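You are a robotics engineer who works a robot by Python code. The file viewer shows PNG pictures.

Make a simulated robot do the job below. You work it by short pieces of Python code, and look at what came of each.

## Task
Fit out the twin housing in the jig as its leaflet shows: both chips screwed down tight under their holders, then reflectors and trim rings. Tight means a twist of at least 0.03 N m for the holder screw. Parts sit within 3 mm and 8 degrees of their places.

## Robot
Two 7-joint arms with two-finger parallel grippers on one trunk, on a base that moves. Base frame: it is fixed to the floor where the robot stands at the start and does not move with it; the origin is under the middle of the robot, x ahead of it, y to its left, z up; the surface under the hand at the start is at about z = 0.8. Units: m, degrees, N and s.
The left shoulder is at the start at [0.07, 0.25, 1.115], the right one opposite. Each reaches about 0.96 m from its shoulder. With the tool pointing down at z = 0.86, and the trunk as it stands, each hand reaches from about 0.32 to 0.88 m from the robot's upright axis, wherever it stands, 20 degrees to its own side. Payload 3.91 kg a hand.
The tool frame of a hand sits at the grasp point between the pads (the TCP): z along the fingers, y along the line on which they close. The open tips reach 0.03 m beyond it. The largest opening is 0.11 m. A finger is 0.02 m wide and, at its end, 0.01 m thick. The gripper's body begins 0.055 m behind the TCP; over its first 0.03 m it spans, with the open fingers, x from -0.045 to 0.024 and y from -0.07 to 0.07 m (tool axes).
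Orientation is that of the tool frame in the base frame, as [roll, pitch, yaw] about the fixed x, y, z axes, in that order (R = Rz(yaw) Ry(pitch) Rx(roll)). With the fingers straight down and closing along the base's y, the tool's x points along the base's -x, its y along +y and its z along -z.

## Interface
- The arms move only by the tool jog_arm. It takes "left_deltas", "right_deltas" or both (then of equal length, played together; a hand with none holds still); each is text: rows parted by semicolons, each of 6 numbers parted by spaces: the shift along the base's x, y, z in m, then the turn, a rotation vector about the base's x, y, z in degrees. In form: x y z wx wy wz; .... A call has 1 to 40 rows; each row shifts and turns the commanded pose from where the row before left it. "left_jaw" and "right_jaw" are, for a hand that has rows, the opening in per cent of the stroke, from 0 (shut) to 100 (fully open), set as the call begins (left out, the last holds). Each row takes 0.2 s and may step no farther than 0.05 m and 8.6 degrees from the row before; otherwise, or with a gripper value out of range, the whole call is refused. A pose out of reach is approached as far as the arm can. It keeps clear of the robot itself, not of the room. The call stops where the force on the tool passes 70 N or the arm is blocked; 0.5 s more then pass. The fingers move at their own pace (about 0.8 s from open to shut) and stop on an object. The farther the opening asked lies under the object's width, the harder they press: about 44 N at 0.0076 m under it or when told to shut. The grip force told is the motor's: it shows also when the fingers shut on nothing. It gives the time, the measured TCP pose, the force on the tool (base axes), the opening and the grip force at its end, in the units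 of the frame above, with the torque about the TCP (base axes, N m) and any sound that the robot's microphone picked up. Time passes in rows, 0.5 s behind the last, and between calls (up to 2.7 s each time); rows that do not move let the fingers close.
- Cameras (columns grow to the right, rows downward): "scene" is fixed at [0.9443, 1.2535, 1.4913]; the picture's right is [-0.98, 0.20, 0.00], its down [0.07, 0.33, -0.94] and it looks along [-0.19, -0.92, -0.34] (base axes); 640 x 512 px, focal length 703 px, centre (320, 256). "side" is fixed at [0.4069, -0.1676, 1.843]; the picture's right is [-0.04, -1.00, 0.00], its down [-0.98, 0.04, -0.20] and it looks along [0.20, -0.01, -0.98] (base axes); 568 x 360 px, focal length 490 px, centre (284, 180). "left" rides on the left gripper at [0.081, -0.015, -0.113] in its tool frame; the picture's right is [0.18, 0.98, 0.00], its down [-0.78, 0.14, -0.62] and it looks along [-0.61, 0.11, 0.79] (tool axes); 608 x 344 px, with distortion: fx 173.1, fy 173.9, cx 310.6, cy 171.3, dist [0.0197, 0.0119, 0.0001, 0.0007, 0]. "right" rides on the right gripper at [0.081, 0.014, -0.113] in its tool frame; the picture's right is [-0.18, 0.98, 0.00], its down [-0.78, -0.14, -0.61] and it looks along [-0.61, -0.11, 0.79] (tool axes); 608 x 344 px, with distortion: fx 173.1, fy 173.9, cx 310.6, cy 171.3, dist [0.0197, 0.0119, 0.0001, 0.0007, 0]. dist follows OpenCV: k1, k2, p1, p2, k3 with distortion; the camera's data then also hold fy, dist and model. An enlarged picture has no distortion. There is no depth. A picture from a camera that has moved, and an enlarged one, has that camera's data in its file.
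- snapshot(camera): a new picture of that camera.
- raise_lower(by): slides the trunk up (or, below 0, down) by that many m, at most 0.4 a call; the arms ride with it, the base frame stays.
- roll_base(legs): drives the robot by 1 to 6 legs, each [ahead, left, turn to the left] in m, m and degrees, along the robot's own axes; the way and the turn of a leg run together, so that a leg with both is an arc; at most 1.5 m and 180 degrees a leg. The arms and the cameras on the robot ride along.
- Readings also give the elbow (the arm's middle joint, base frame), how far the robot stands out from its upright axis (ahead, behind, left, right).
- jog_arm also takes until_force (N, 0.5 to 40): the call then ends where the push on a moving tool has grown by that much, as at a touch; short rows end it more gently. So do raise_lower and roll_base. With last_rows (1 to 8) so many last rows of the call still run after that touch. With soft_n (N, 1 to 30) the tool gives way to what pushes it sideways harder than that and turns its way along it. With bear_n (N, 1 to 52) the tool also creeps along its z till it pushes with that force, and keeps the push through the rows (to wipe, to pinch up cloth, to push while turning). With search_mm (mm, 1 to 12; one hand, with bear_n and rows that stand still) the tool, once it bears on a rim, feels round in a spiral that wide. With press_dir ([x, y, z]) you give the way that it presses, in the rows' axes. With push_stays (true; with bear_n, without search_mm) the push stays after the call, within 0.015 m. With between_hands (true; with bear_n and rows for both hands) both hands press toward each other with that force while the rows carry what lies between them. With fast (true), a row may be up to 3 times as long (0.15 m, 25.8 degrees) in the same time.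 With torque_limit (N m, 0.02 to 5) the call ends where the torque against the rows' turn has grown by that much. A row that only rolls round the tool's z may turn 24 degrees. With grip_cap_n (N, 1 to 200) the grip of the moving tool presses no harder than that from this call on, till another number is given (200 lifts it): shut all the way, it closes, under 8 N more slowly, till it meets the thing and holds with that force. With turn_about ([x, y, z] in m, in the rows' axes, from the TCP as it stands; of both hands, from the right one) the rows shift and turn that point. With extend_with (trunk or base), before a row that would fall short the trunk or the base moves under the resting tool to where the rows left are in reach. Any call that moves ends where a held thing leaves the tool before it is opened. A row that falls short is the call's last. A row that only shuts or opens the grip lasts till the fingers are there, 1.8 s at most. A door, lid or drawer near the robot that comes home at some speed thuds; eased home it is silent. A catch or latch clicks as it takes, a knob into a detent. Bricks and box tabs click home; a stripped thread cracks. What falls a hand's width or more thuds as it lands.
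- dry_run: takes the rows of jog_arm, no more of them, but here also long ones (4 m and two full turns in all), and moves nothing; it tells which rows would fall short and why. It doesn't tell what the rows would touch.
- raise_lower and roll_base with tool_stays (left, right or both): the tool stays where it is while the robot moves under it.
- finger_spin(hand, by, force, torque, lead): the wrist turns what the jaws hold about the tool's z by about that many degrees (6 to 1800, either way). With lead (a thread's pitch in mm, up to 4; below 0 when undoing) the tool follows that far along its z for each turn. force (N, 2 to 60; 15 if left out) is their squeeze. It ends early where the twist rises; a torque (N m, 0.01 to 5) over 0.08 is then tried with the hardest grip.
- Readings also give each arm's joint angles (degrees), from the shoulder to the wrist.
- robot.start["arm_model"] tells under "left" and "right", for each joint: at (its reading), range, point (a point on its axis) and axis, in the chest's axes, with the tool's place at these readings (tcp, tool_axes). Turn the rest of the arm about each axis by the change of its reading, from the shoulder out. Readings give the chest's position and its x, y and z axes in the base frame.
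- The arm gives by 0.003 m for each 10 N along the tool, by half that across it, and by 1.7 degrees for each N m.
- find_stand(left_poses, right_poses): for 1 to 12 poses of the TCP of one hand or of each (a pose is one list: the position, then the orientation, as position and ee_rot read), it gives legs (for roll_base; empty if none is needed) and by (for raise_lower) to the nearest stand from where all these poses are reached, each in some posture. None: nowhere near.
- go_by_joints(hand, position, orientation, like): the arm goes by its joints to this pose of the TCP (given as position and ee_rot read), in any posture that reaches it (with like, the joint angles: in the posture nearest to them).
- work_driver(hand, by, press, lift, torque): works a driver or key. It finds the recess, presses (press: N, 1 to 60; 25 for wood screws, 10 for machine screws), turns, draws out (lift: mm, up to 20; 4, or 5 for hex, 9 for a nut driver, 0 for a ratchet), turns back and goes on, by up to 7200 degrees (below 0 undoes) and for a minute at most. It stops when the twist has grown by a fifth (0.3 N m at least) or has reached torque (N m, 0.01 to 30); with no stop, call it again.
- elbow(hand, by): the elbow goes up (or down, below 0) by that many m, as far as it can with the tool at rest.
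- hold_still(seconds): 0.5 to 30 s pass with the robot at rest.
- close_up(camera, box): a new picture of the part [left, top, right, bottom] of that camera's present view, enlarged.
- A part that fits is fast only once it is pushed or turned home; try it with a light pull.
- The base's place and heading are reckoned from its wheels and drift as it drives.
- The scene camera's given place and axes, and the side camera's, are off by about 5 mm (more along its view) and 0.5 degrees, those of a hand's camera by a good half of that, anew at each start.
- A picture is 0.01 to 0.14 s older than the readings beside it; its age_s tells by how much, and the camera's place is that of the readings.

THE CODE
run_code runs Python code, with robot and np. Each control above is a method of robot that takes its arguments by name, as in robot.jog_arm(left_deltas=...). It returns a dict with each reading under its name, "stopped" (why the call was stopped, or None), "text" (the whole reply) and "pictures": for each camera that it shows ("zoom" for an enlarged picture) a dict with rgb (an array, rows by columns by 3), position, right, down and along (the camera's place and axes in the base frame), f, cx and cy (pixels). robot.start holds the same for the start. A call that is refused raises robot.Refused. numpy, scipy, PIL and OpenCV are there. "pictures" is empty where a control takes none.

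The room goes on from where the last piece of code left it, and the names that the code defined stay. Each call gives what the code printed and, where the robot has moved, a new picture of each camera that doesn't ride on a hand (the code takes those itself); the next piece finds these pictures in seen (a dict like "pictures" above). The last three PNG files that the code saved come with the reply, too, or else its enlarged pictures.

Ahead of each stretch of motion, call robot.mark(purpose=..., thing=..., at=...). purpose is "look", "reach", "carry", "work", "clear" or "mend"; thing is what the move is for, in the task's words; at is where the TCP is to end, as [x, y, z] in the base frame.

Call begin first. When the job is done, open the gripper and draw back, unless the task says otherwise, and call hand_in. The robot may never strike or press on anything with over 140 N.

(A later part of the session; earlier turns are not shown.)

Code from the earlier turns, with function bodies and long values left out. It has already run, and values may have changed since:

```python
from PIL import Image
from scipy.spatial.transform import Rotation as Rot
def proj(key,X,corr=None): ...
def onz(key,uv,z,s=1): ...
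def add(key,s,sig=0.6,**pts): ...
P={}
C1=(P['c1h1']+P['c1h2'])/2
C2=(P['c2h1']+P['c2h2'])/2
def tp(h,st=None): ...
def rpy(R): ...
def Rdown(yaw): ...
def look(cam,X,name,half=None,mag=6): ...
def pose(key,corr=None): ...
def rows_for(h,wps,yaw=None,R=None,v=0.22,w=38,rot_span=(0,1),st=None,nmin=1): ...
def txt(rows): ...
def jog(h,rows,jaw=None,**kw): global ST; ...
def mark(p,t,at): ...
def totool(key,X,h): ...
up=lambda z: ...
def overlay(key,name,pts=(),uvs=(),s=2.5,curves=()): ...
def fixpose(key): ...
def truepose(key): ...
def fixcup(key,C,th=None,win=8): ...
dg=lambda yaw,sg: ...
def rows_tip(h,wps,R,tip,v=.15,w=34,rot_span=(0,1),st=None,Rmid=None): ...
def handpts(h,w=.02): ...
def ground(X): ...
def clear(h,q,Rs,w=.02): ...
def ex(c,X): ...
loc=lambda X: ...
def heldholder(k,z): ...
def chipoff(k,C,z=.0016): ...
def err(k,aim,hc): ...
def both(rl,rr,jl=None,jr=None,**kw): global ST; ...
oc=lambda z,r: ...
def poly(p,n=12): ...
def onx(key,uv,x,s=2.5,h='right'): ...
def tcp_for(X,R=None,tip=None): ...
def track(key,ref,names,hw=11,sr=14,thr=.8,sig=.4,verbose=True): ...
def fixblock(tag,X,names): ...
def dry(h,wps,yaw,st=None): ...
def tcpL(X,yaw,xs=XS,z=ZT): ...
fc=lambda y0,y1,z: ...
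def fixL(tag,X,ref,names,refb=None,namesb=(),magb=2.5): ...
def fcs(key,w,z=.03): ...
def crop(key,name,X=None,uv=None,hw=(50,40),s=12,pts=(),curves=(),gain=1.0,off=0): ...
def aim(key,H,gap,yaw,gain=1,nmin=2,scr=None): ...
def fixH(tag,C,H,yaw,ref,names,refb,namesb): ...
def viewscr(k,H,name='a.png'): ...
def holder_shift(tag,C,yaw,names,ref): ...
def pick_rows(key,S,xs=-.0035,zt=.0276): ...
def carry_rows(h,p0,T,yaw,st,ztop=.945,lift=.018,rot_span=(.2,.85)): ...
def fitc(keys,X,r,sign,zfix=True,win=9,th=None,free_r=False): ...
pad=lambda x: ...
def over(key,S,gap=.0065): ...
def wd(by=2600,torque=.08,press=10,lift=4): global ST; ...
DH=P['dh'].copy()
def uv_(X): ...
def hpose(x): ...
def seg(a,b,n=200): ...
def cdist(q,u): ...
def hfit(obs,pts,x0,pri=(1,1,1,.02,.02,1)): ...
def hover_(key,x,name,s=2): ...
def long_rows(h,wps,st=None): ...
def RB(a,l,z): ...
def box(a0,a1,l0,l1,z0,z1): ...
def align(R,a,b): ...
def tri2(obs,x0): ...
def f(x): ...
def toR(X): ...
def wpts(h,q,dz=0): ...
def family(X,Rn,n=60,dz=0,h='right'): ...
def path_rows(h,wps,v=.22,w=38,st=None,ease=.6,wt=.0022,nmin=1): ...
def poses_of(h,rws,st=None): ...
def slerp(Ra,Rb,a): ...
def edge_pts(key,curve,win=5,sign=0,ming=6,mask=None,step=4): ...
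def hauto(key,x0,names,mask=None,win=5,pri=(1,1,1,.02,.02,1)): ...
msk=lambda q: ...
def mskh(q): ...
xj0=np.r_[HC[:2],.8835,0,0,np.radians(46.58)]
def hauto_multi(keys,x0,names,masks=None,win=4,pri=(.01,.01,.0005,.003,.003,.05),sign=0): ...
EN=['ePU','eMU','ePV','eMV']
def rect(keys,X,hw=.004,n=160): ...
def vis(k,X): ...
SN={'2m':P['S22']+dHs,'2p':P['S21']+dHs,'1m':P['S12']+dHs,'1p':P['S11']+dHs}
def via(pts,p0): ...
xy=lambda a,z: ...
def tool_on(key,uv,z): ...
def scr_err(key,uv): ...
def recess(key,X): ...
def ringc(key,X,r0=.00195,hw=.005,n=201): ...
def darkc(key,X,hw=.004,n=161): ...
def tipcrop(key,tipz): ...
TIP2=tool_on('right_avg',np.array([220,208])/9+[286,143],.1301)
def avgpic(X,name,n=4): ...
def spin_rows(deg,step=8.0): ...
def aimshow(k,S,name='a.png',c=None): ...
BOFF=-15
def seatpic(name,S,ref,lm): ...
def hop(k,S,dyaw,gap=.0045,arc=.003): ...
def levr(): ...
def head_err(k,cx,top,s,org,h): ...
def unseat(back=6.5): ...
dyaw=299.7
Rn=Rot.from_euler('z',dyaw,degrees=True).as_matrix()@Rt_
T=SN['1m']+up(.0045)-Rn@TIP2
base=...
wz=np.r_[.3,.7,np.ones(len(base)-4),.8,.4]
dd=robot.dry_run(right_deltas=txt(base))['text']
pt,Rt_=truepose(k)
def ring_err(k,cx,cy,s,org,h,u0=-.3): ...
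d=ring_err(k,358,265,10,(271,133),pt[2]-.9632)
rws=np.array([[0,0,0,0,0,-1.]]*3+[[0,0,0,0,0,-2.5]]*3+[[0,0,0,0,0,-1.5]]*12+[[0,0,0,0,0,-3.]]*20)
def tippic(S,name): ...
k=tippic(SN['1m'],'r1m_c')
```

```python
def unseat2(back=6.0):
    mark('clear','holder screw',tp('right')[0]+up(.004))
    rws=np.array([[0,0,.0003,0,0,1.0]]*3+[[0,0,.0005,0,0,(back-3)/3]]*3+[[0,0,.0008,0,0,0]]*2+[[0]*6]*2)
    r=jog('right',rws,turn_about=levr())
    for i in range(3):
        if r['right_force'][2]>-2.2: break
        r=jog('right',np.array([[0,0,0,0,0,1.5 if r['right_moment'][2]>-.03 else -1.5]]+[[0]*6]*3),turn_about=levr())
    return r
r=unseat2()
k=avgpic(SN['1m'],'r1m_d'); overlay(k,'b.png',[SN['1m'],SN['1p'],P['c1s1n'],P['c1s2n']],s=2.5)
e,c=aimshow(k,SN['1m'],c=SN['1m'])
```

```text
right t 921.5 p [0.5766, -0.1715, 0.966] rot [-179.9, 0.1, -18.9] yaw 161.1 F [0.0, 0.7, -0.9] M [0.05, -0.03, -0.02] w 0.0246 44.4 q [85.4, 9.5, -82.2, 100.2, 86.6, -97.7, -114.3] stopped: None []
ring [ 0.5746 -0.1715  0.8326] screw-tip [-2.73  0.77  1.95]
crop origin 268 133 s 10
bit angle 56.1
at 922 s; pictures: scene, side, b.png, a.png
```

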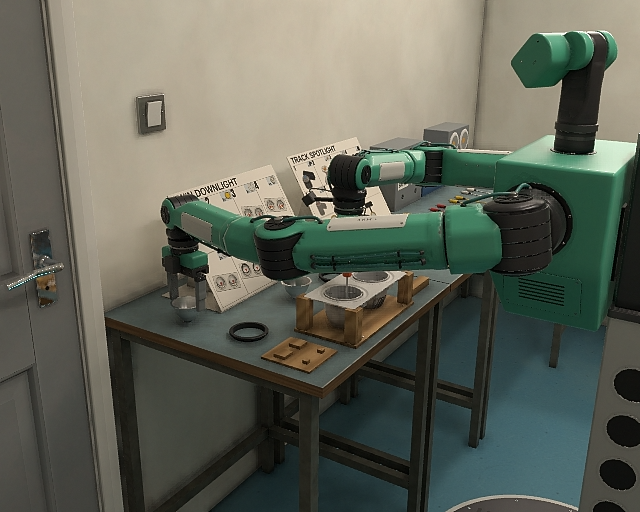

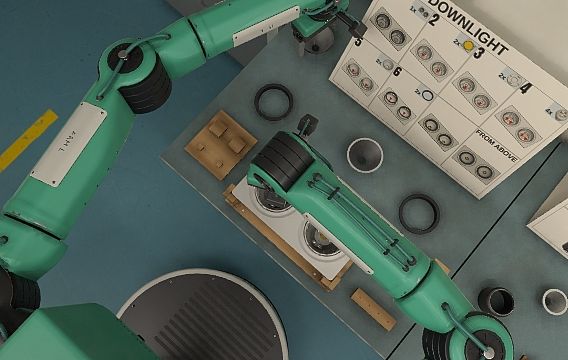

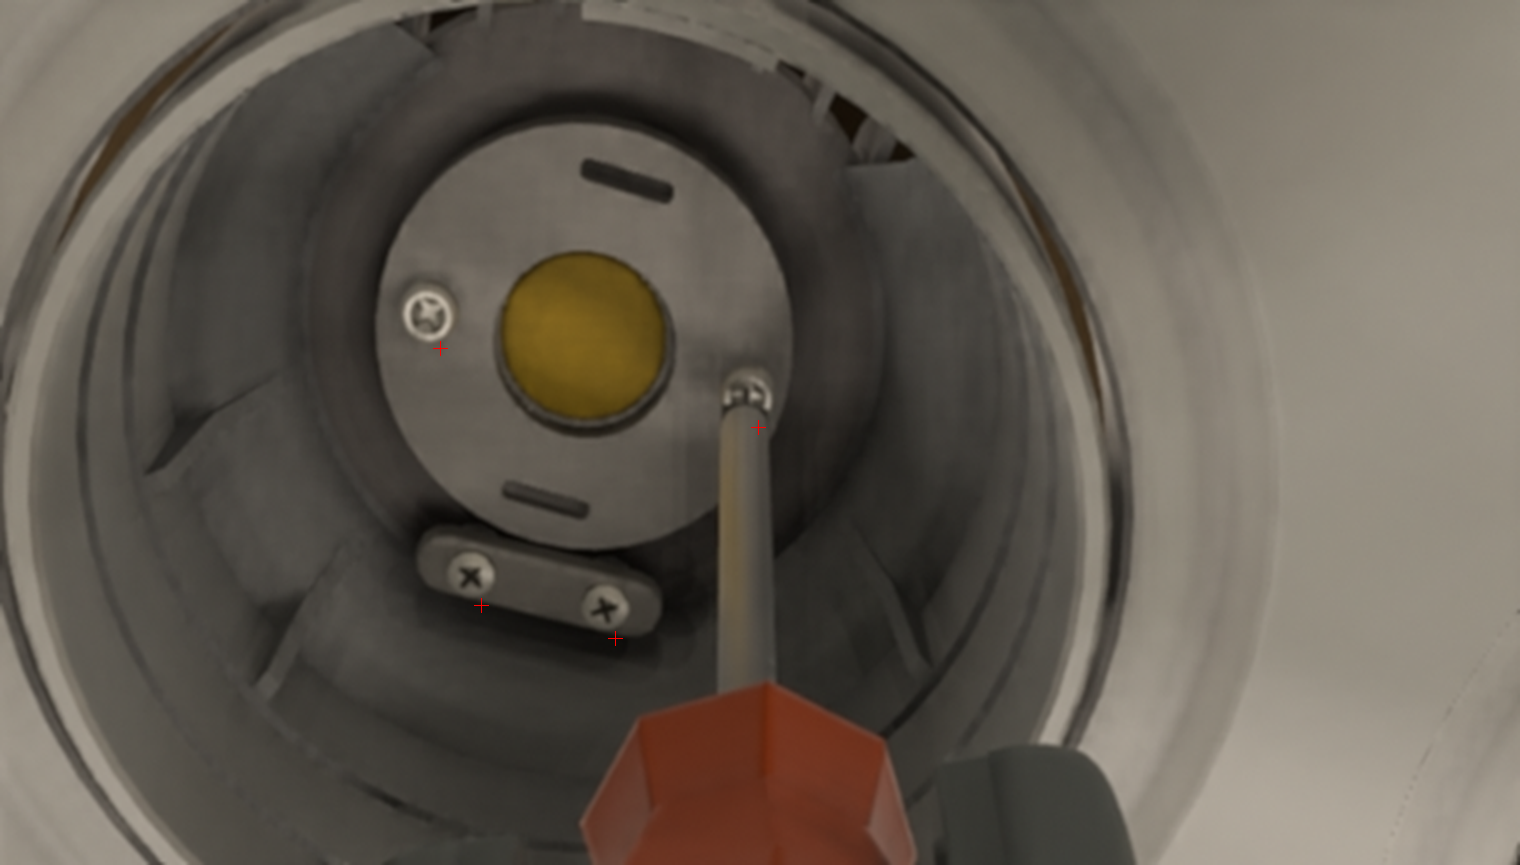

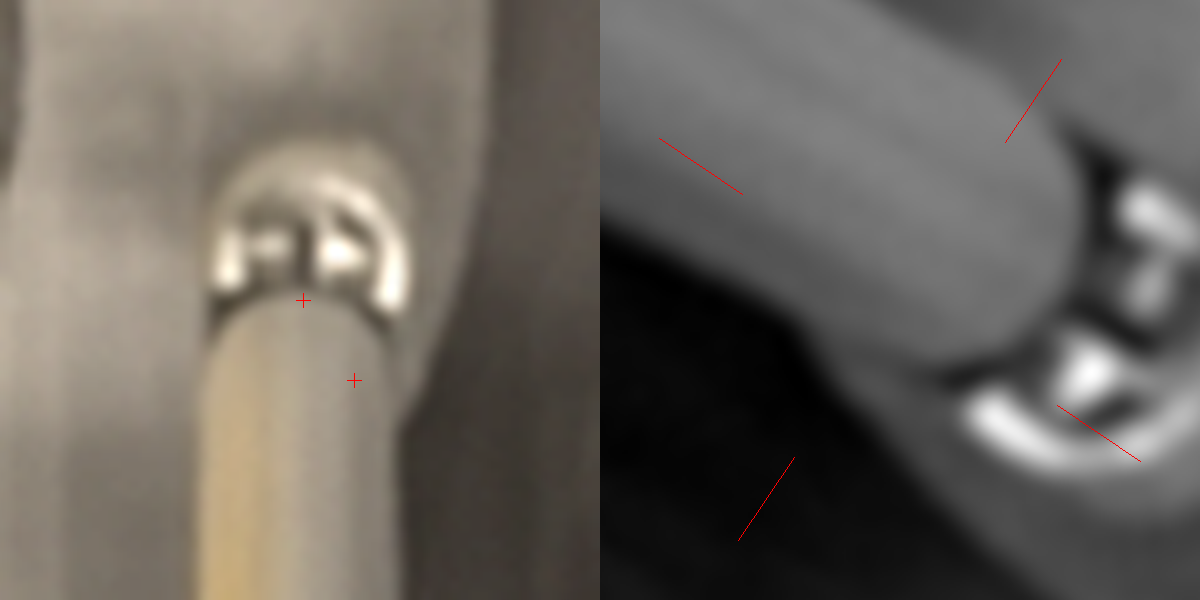

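```python
add(k,2.5,c1s1n=(471,576),c1s2n=(605,608)); fixpose(k); print(truepose(k)[0])
S1p=onz(k,np.array([428,315])/2.5,.8326); print(S1p-SN['1p'])
rws=hop(k,S1p,-36,gap=.004)
mark('mend','holder screw',tp('right')[0]+rws.sum(0)[:3])
r=jog('right',rws,turn_about=levr())
k=avgpic(SN['1p'],'r1p_a'); overlay(k,'b.png',[SN['1m'],SN['1p'],P['c1s1n'],P['c1s2n']],s=2.5)
e,c=aimshow(k,SN['1p'],c=SN['1p'])
```

```text
fix [0.7  2.04 0.6 ] [-0.15  0.05  0.  ] max res 0.5
[ 0.5748 -0.1708  0.9656]
[0.0001 0.0001 0.    ]
right t 923.2 p [0.5988, -0.1495, 0.9678] rot [179.9, 0.4, -54.8] yaw 125.2 F [0.3, -0.3, -1.0] M [0.03, 0.01, 0.0] w 0.0246 44.7 q [84.7, 4.9, -81.3, 95.8, 85.7, -98.6, -78.5] stopped: None []
ring [ 0.5957 -0.149   0.8326] screw-tip [-3.33  1.94  4.37]
crop origin 262 136 s 10
bit angle 20.2
at 923 s; pictures: scene, side, b.png, a.png
```

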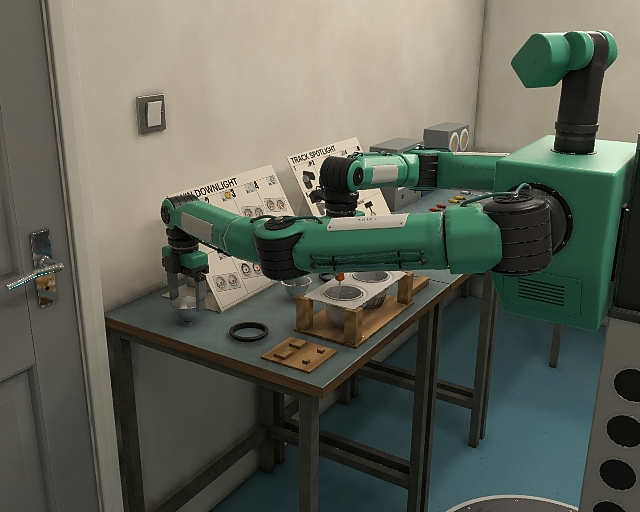

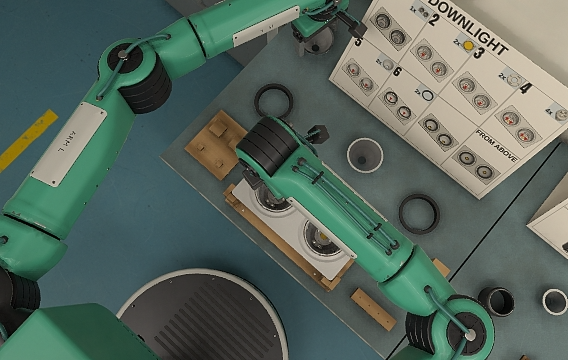

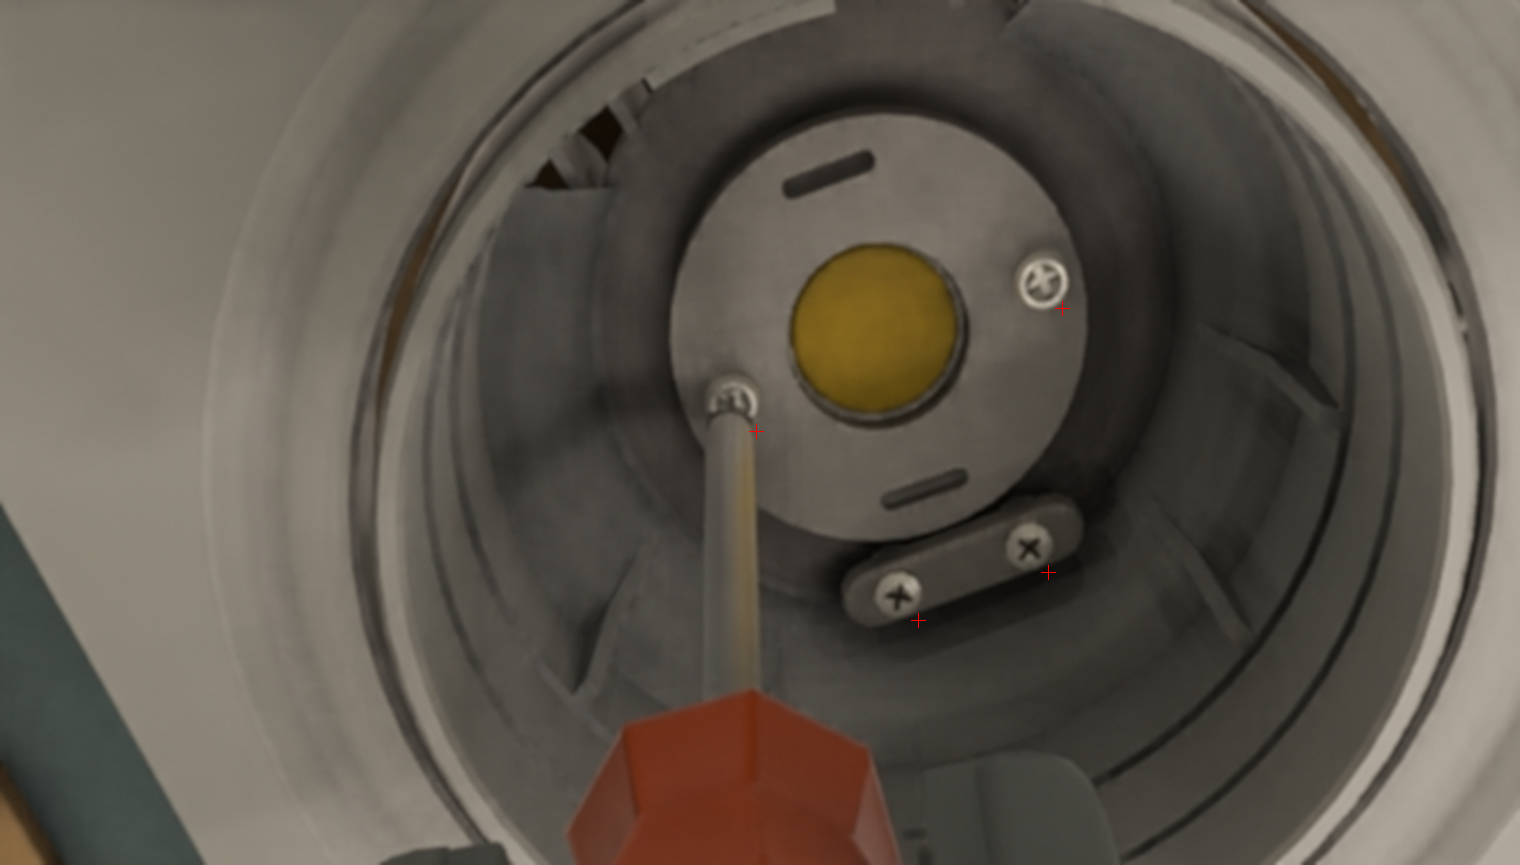

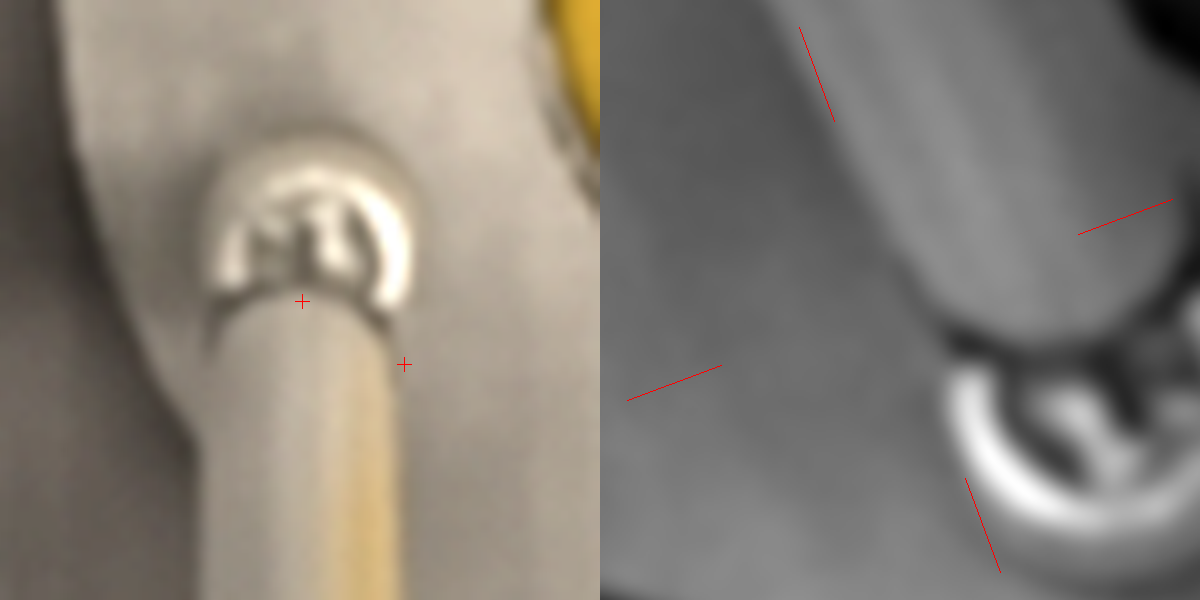

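```python
add(k,2.5,c1s1n=(899,595),c1s2n=(1029,547)); fixpose(k); pt,Rt_=truepose(k); print(pt)
d=ring_err(k,311,263,10,(262,136),pt[2]-.9635,u0=0)
mark('work','holder screw',tp('right')[0]+d-up(.005))
r=jog('right',np.array([np.r_[d,0,0,0]]+[[0,0,-.001,0,0,0]]*8),until_force=2.5)
k=seatpic('r1p_b',SN['1p'],k,['c1s1n','c1s2n'])
```

```text
fix [1.49 1.75 0.35] [-0.13  0.1   0.04] max res 0.6
[ 0.5971 -0.1494  0.968 ]
px 0.9 -2.6 shift mm [-0.46  0.5   0.  ]
right t 924.9 p [0.5991, -0.1488, 0.9636] rot [179.8, 0.4, -54.7] yaw 125.3 F [-0.3, 0.0, -0.4] M [-0.01, -0.02, 0.02] w 0.0246 43.6 q [84.5, 4.9, -81.5, 96.0, 85.4, -98.5, -78.4] stopped: stopped in row 6 (right hand): the force on the tool changed by as much as was asked; the commanded pose now lies on the row's line, as far along as the tool got []
right_r1p_b {'c1s1n': (0.98, [-9.4, -10.6]), 'c1s2n': (0.98, [-9.9, -10.4])}
fix [1.79 1.87 0.2 ] [-0.13  0.12  0.04] max res 0.7
tcp [ 0.5968 -0.1481  0.9644] tip-S [0.3 0.8 1.7]
crop origin 262 136 s 12
at 925 s; pictures: scene, side, a.png
```

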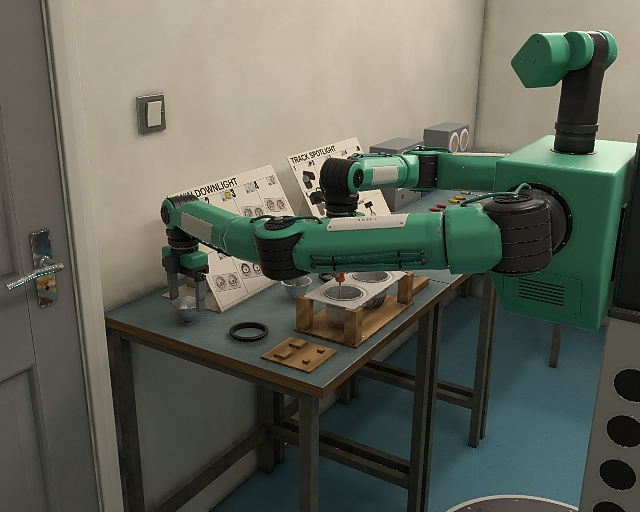

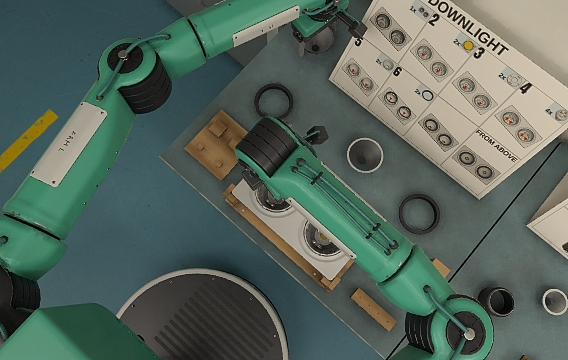

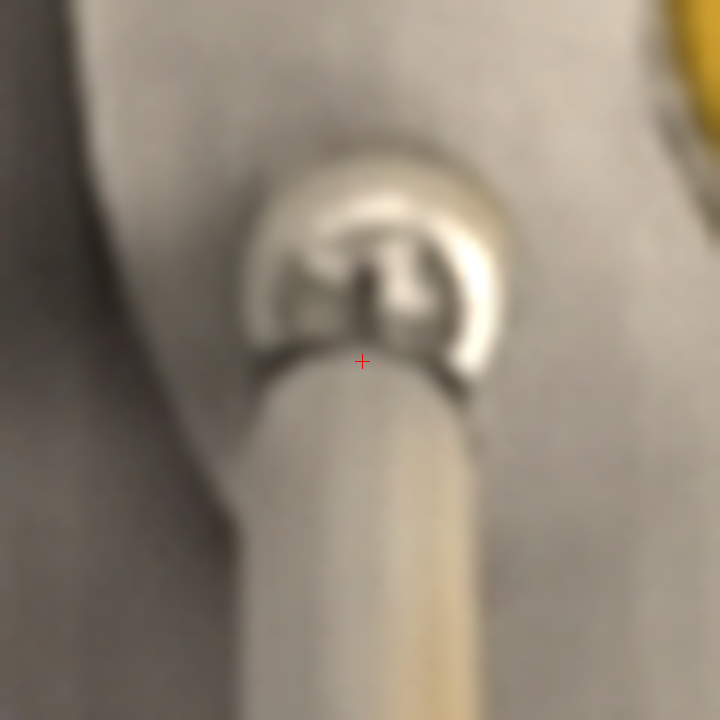

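```python
d=ring_err(k,373,315,12,(262,136),.0006,u0=-.15)
r=jog('right',np.array([np.r_[d,0,0,0],[0]*6]+[[0,0,-.0006,0,0,0]]*6),until_force=2.5)
k=seatpic('r1p_c',SN['1p'],k,['c1s1n','c1s2n'])
```

```text
px 1.0 3.0 shift mm [ 0.12 -0.76  0.  ]
right t 927.0 p [0.598, -0.1491, 0.9629] rot [179.8, 0.5, -54.7] yaw 125.3 F [-1.0, -0.1, 0.6] M [-0.04, 0.05, 0.02] w 0.0246 44.8 q [84.4, 4.9, -81.5, 95.9, 85.4, -98.5, -78.6] stopped: stopped in row 7 (right hand): the force on the tool changed by as much as was asked; the commanded pose now lies on the row's line, as far along as the tool got []
right_r1p_c {'c1s1n': (0.98, [-5.6, -8.2]), 'c1s2n': (0.99, [-6.1, -7.8])}
fix [1.08 1.43 0.12] [-0.1   0.07  0.02] max res 0.8
tcp [ 0.5967 -0.1493  0.9635] tip-S [ 0.2 -0.2  0.8]
crop origin 268 133 s 12
at 927 s; pictures: scene, side, a.png
```

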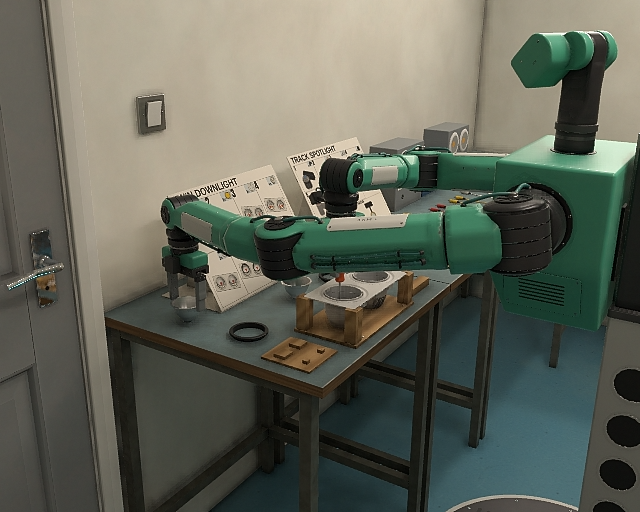

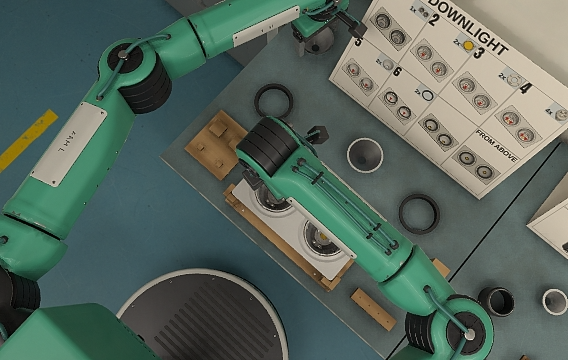

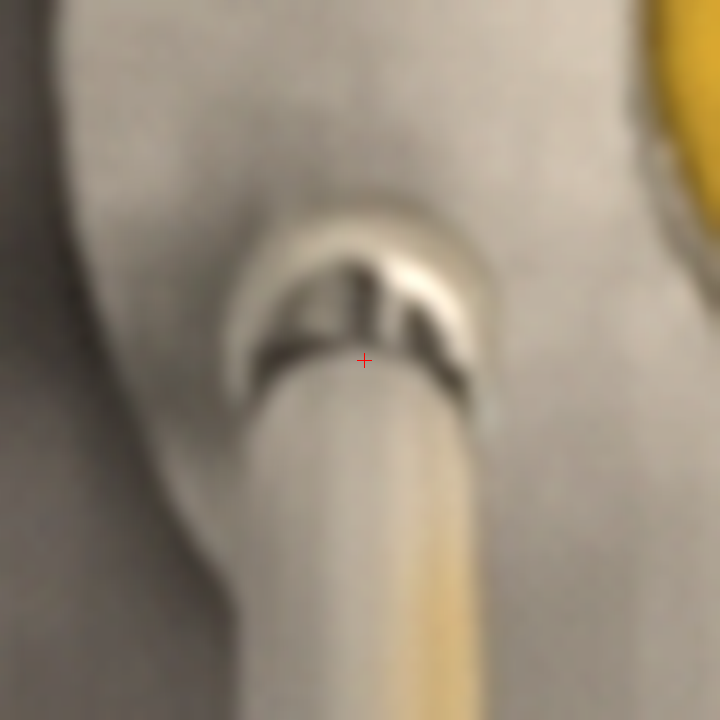

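```python
rws=np.array([[0,0,0,0,0,-1.]]*3+[[0,0,0,0,0,-2.5]]*3+[[0,0,0,0,0,-1.5]]*12+[[0,0,0,0,0,-3.5]]*22)
r=jog('right',rws,bear_n=10,push_stays=True,torque_limit=.1,turn_about=levr())
k=tippic(SN['1p'],'r1p_d')
```

```text
right t 933.9 p [0.5979, -0.1509, 0.9623] rot [179.8, 0.5, -100.0] yaw 80.0 F [-1.0, -0.5, -0.6] M [-0.05, 0.04, 0.03] w 0.0246 44.4 q [82.5, 4.9, -79.6, 96.1, 83.6, -100.1, -33.4] stopped: stopped in row 24 (right hand): the torque grew by the amount asked; the commanded pose is now the measured one []
crop origin 262 139 s 12
bit 65.1
at 934 s; pictures: scene, side, a.png
```

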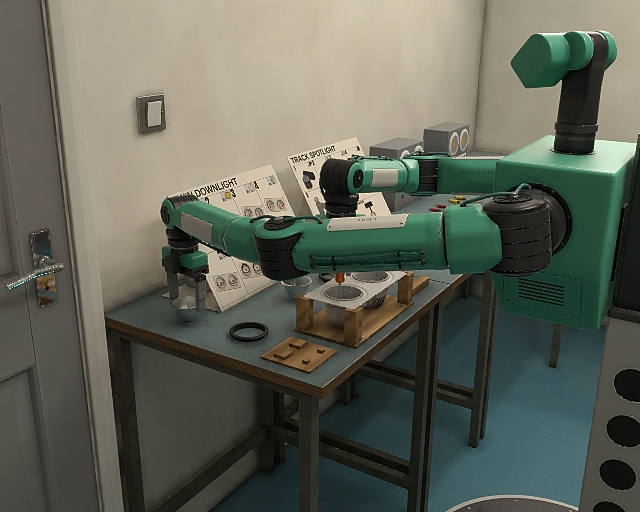

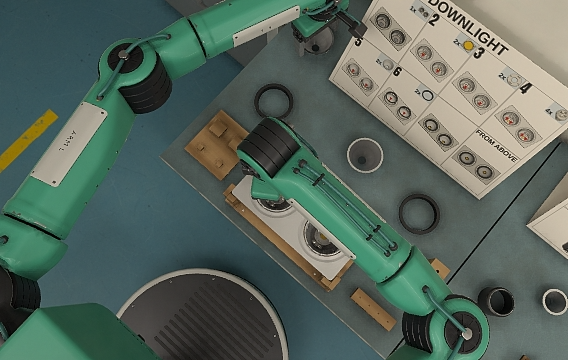

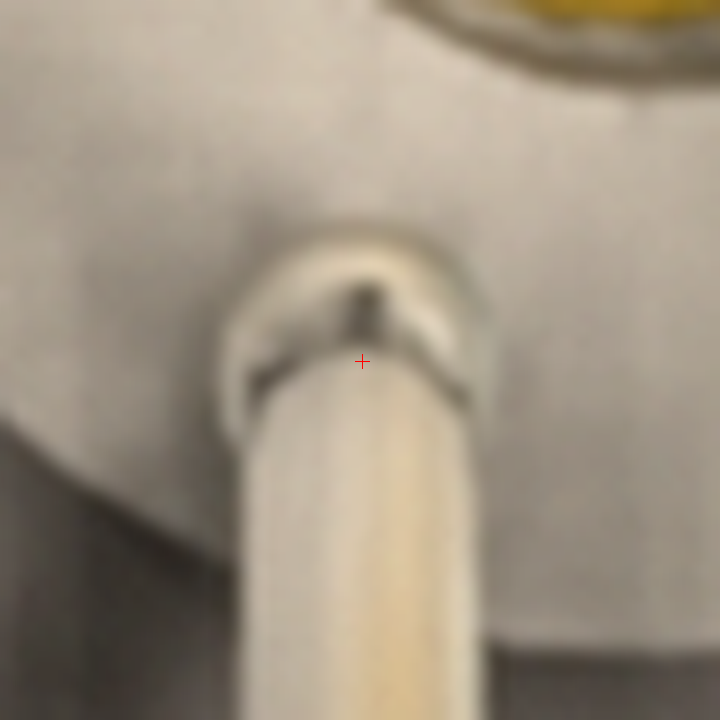

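```python
r=unseat2()
k=avgpic(SN['1p'],'r1p_e'); overlay(k,'b.png',[SN['1m'],SN['1p'],P['c1s1n'],P['c1s2n']],s=2.5)
e,c=aimshow(k,SN['1p'],c=SN['1p'])
```

```text
right t 936.6 p [0.5968, -0.1498, 0.9644] rot [180.0, 0.6, -94.2] yaw 85.8 F [-0.1, -1.0, -0.1] M [0.04, 0.02, -0.02] w 0.0246 43.6 q [82.8, 5.1, -79.5, 96.3, 83.9, -100.1, -39.3] stopped: None []
ring [ 0.5957 -0.149   0.8326] screw-tip [-2.72  2.07  0.96]
crop origin 262 133 s 10
bit angle 70.9
at 937 s; pictures: scene, side, b.png, a.png
```

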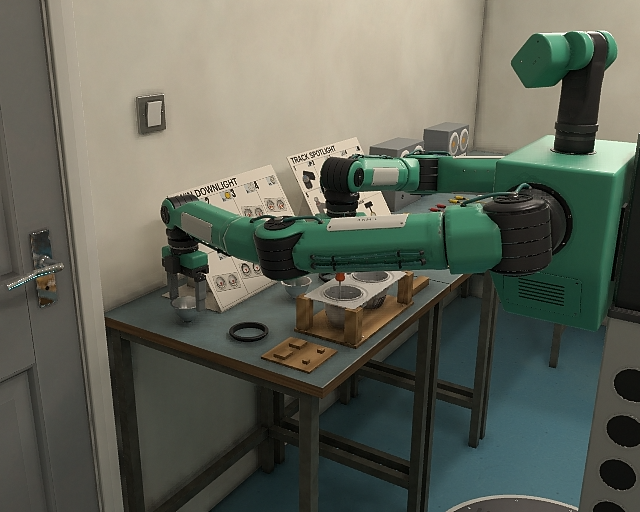

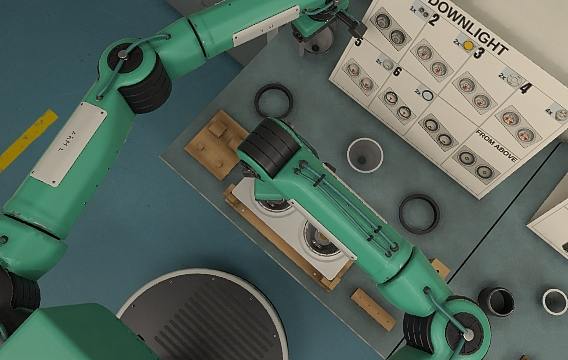

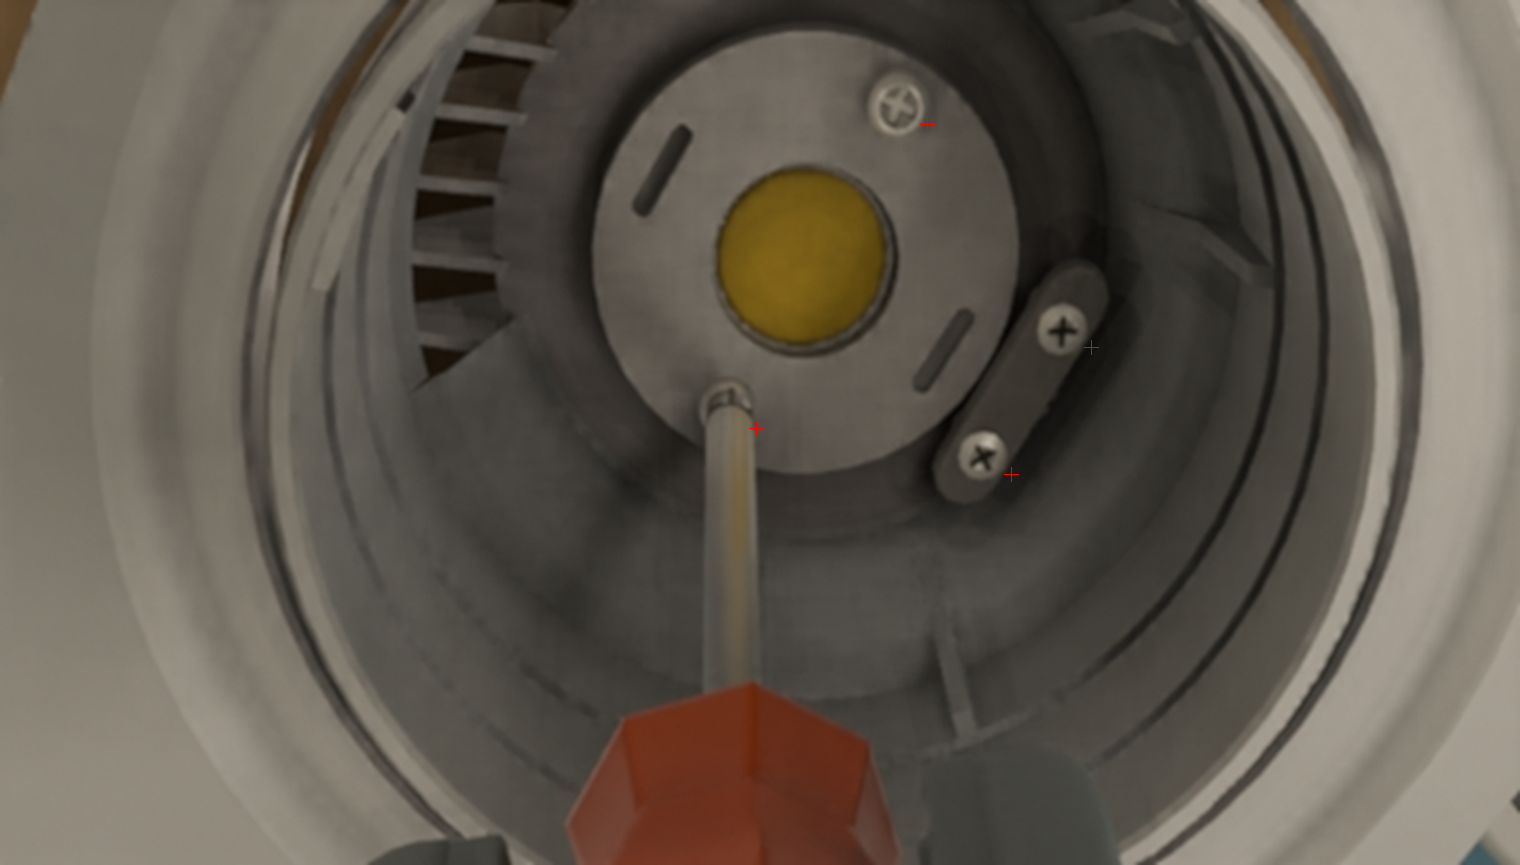

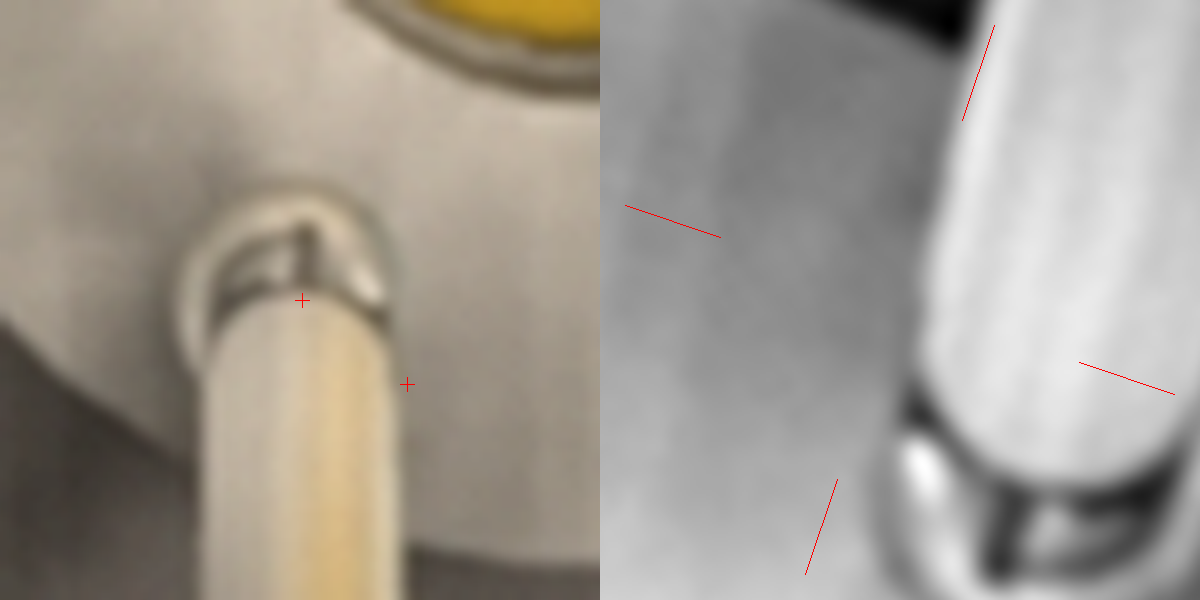

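```python
add(k,2.5,c1s1n=(983,456),c1s2n=(1062,329)); fixpose(k); pt,Rt_=truepose(k); print(pt)
YD2=157.2; T=DH+up(.005)-Rdown(YD2)@TIP2
mark('carry','screwdriver',T-up(.088))
r=jog('right',np.array([[0,0,.002,0,0,0],[0,0,.003,0,0,0],[0,0,.005,0,0,0]]),until_force=2.5)
if r['stopped'] is None and r['right_force'][2]>-2.2:
    pr,Rr=tp('right'); d=(T-pr)*[1,1,0]
    rw=rows_for('right',[np.r_[pr[:2],1.005],np.r_[(pr+d*.03)[:2],1.032],np.r_[(pr+d*.2)[:2],1.046],np.r_[(pr+d*.75)[:2],1.046],np.r_[(pr+d*.97)[:2],1.036],T],yaw=YD2,rot_span=(.12,.92),v=.19)
    print((pr+np.cumsum(rw[:,:3],0)).round(3)); dd=robot.dry_run(right_deltas=txt(rw))['text']; print(dd)
    if dd.startswith('every'):
        r=jog('right',rw)
        k=avgpic(DH,'dp1',n=2); overlay(k,'a.png',[DH]+[P[n] for n in ['db1','db2','db3','db6']],s=2.5)
```

```text
fix [2.09 1.25 0.18] [-0.09  0.13  0.06] max res 0.4
[ 0.5958 -0.1503  0.9644]
right t 937.6 p [0.5968, -0.1515, 0.9763] rot [-180.0, 0.5, -94.2] yaw 85.8 F [-0.2, 0.4, -0.3] M [0.0, -0.02, 0.0] w 0.0246 44.3 q [83.5, 4.9, -78.8, 96.2, 84.6, -100.8, -39.2] stopped: None []
[[ 0.597 -0.152  0.991]
 [ 0.597 -0.152  1.011]
 [ 0.591 -0.161  1.032]
 [ 0.579 -0.183  1.042]
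 [ 0.561 -0.213  1.046]
 [ 0.544 -0.242  1.046]
 [ 0.526 -0.273  1.046]
 [ 0.508 -0.304  1.046]
 [ 0.49  -0.335  1.046]
 [ 0.473 -0.364  1.046]
 [ 0.457 -0.392  1.046]
 [ 0.441 -0.419  1.044]
 [ 0.429 -0.44   1.04 ]
 [ 0.421 -0.454  1.034]
 [ 0.417 -0.46   1.021]]
every row is in reach
right t 941.6 p [0.4184, -0.4587, 1.0206] rot [179.7, 0.2, -22.6] yaw 157.4 F [0.3, -0.5, -0.4] M [0.0, 0.02, -0.01] w 0.0246 44.1 q [91.1, 48.4, -79.0, 104.2, 93.4, -101.3, -144.6] stopped: None []
at 942 s; pictures: scene, side, a.png
```

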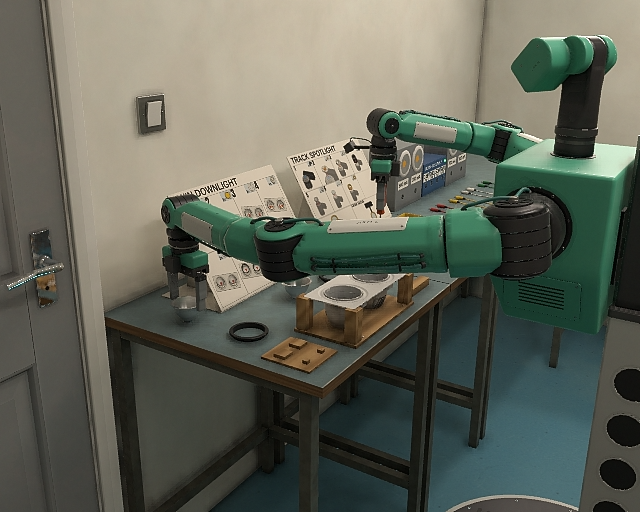

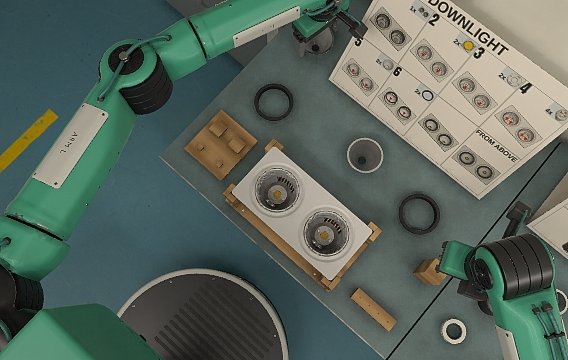

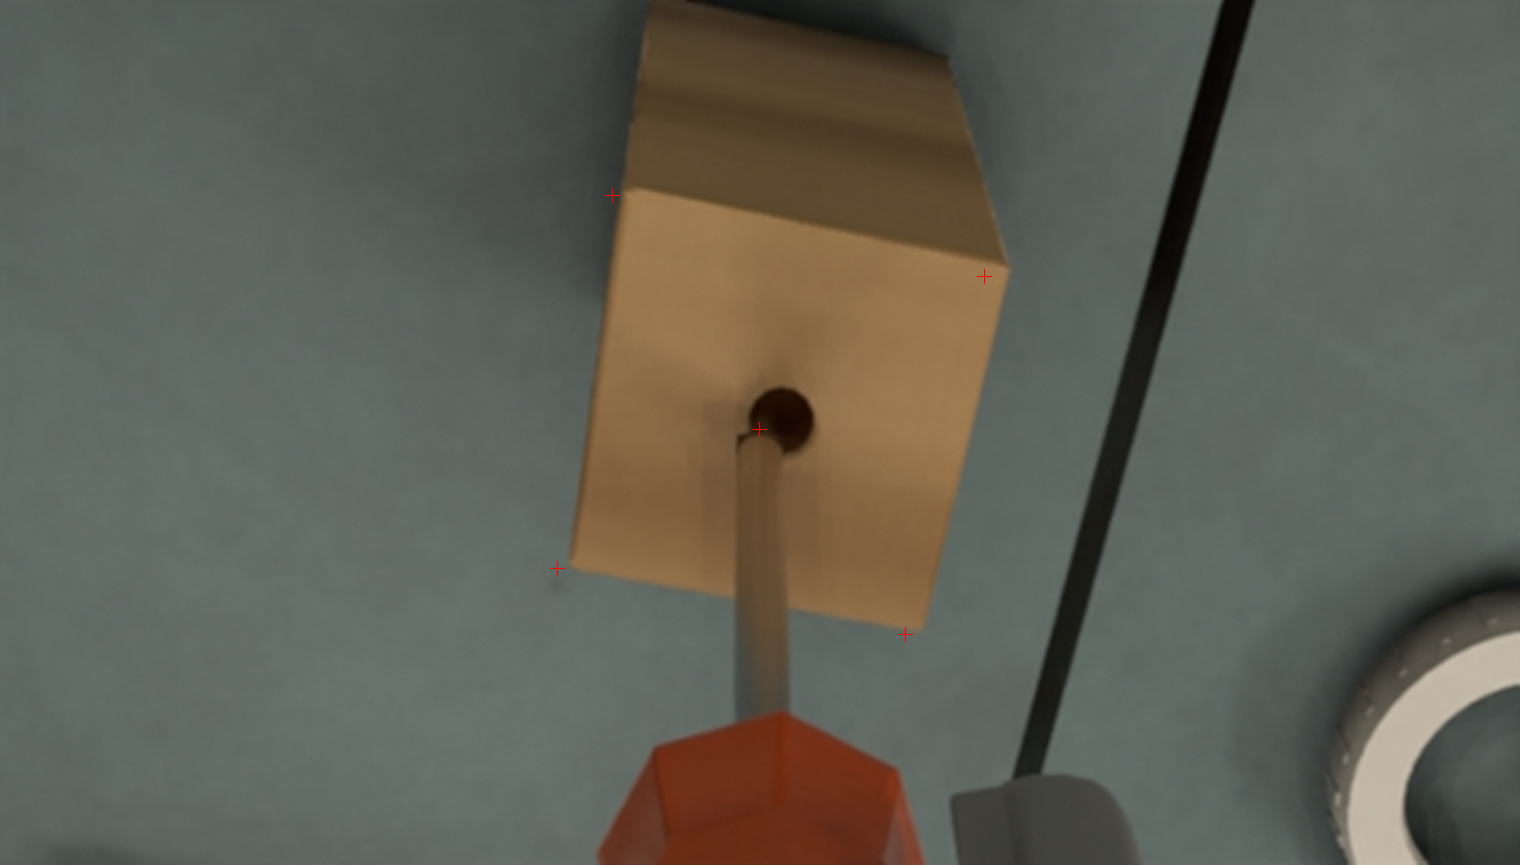

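```python
k1=look('side',C1,'m_c1'); k2=look('side',C2,'m_c2')
xo4,_=hauto_multi([k1,k2],xj0,EN,pri=(.01,.01,.00003,.0001,.0001,.05))
im1=crop(k1,None,X=C1+up(.004),hw=(75,70),s=4,gain=1.4); im2=crop(k2,None,X=C2+up(.004),hw=(75,70),s=4,gain=1.4)
Image.fromarray(np.hstack([im1,im2])).save('a.png')
Xh=onz(k,np.array([782,421])/2.5,DH[2]); e=totool(k,Xh,'right')-TIP2; print(e*1000)
pt,Rt_=truepose(k); d=Rt_@np.array([e[0],e[1],0]); d[2]=0
rws=np.array([np.r_[d/2,0,0,0]]*2+[[0,0,-.002,0,0,0]]*4+[[0,0,-.005,0,0,0]]*15+[[0,0,-.002,0,0,0]]*5)
r=jog('right',rws,until_force=3.5)
k=look('right',DH+up(.02),'dp2',mag=3); overlay(k,'b.png',s=2.2)
```

```text
{('side_m_c1', 'ePU'): 51, ('side_m_c1', 'ePV'): 27, ('side_m_c1', 'eMV'): 31, ('side_m_c2', 'eMU'): 63, ('side_m_c2', 'ePV'): 22, ('side_m_c2', 'eMV'): 34} med 0.29 [ 541.8 -207.   884.8] [-0.   -0.   46.38]
crop origin 210 111 s 4
crop origin 209 111 s 4
[-0.4715  1.9789  5.3286]
right t 943.3 p [0.4175, -0.4592, 1.0169] rot [179.8, 0.1, -22.7] yaw 157.3 F [0.1, -0.6, -0.8] M [-0.06, -0.1, -0.04] w 0.0246 43.7 q [90.8, 48.6, -78.9, 104.4, 93.0, -101.1, -144.7] stopped: stopped in row 6 (right hand): the force on the tool changed by as much as was asked; the commanded pose now lies on the row's line, as far along as the tool got []
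at 943 s; pictures: scene, side, a.png, b.png
```

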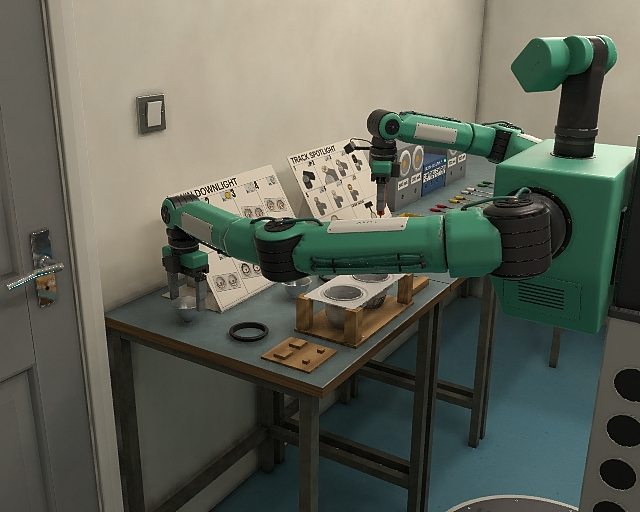

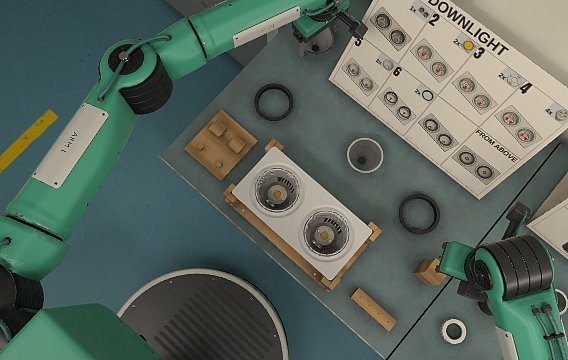

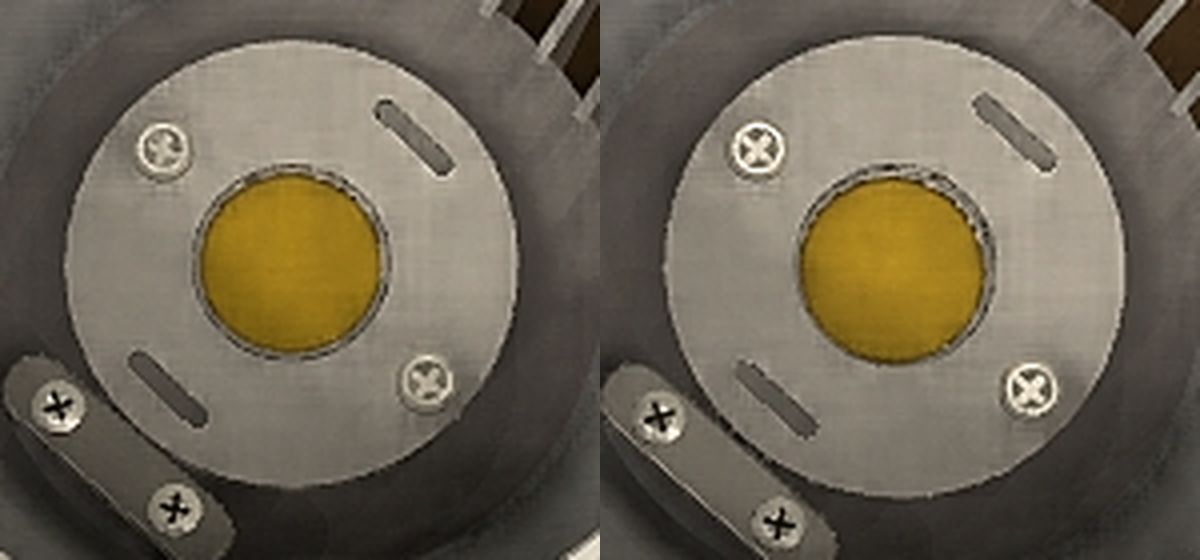

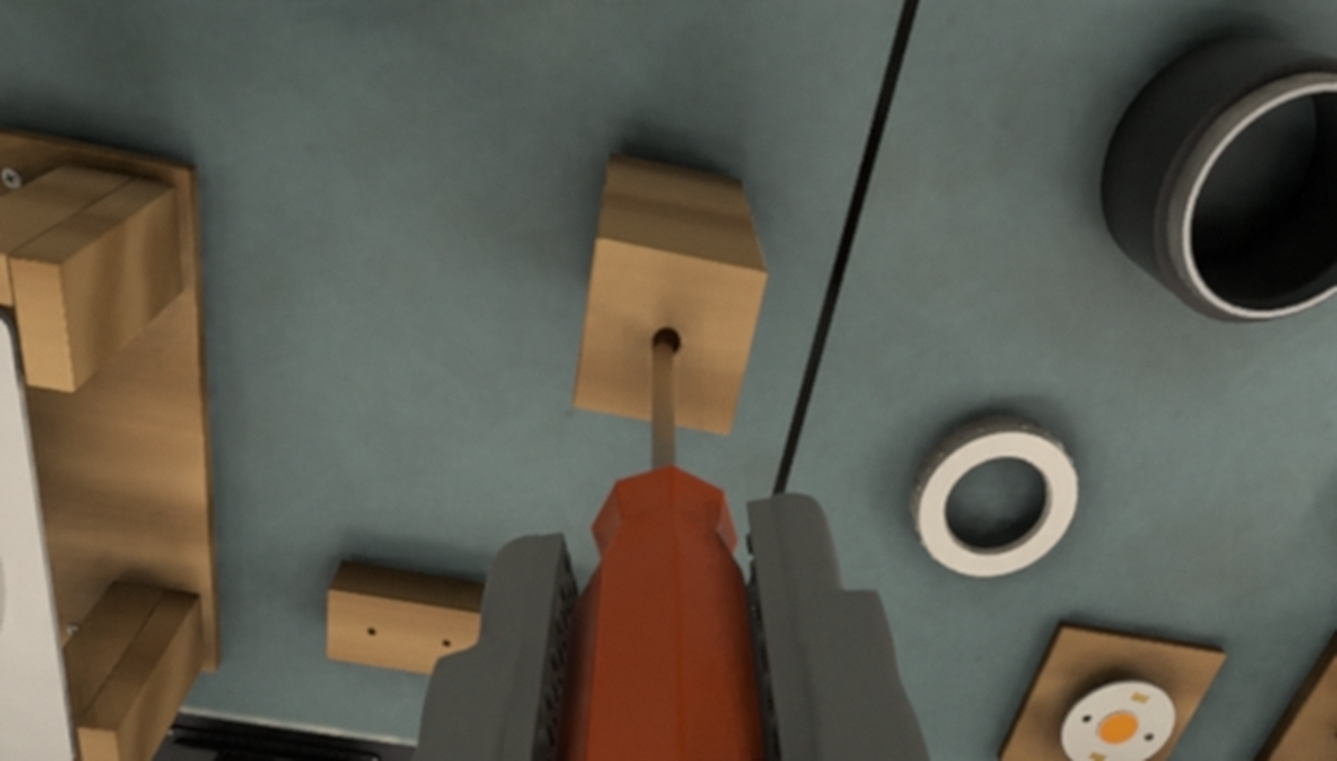

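```python
k=tippic(DH,'dp3')
```

```text
crop origin 268 142 s 12
bit 52.3
at 943 s; pictures: a.png
```

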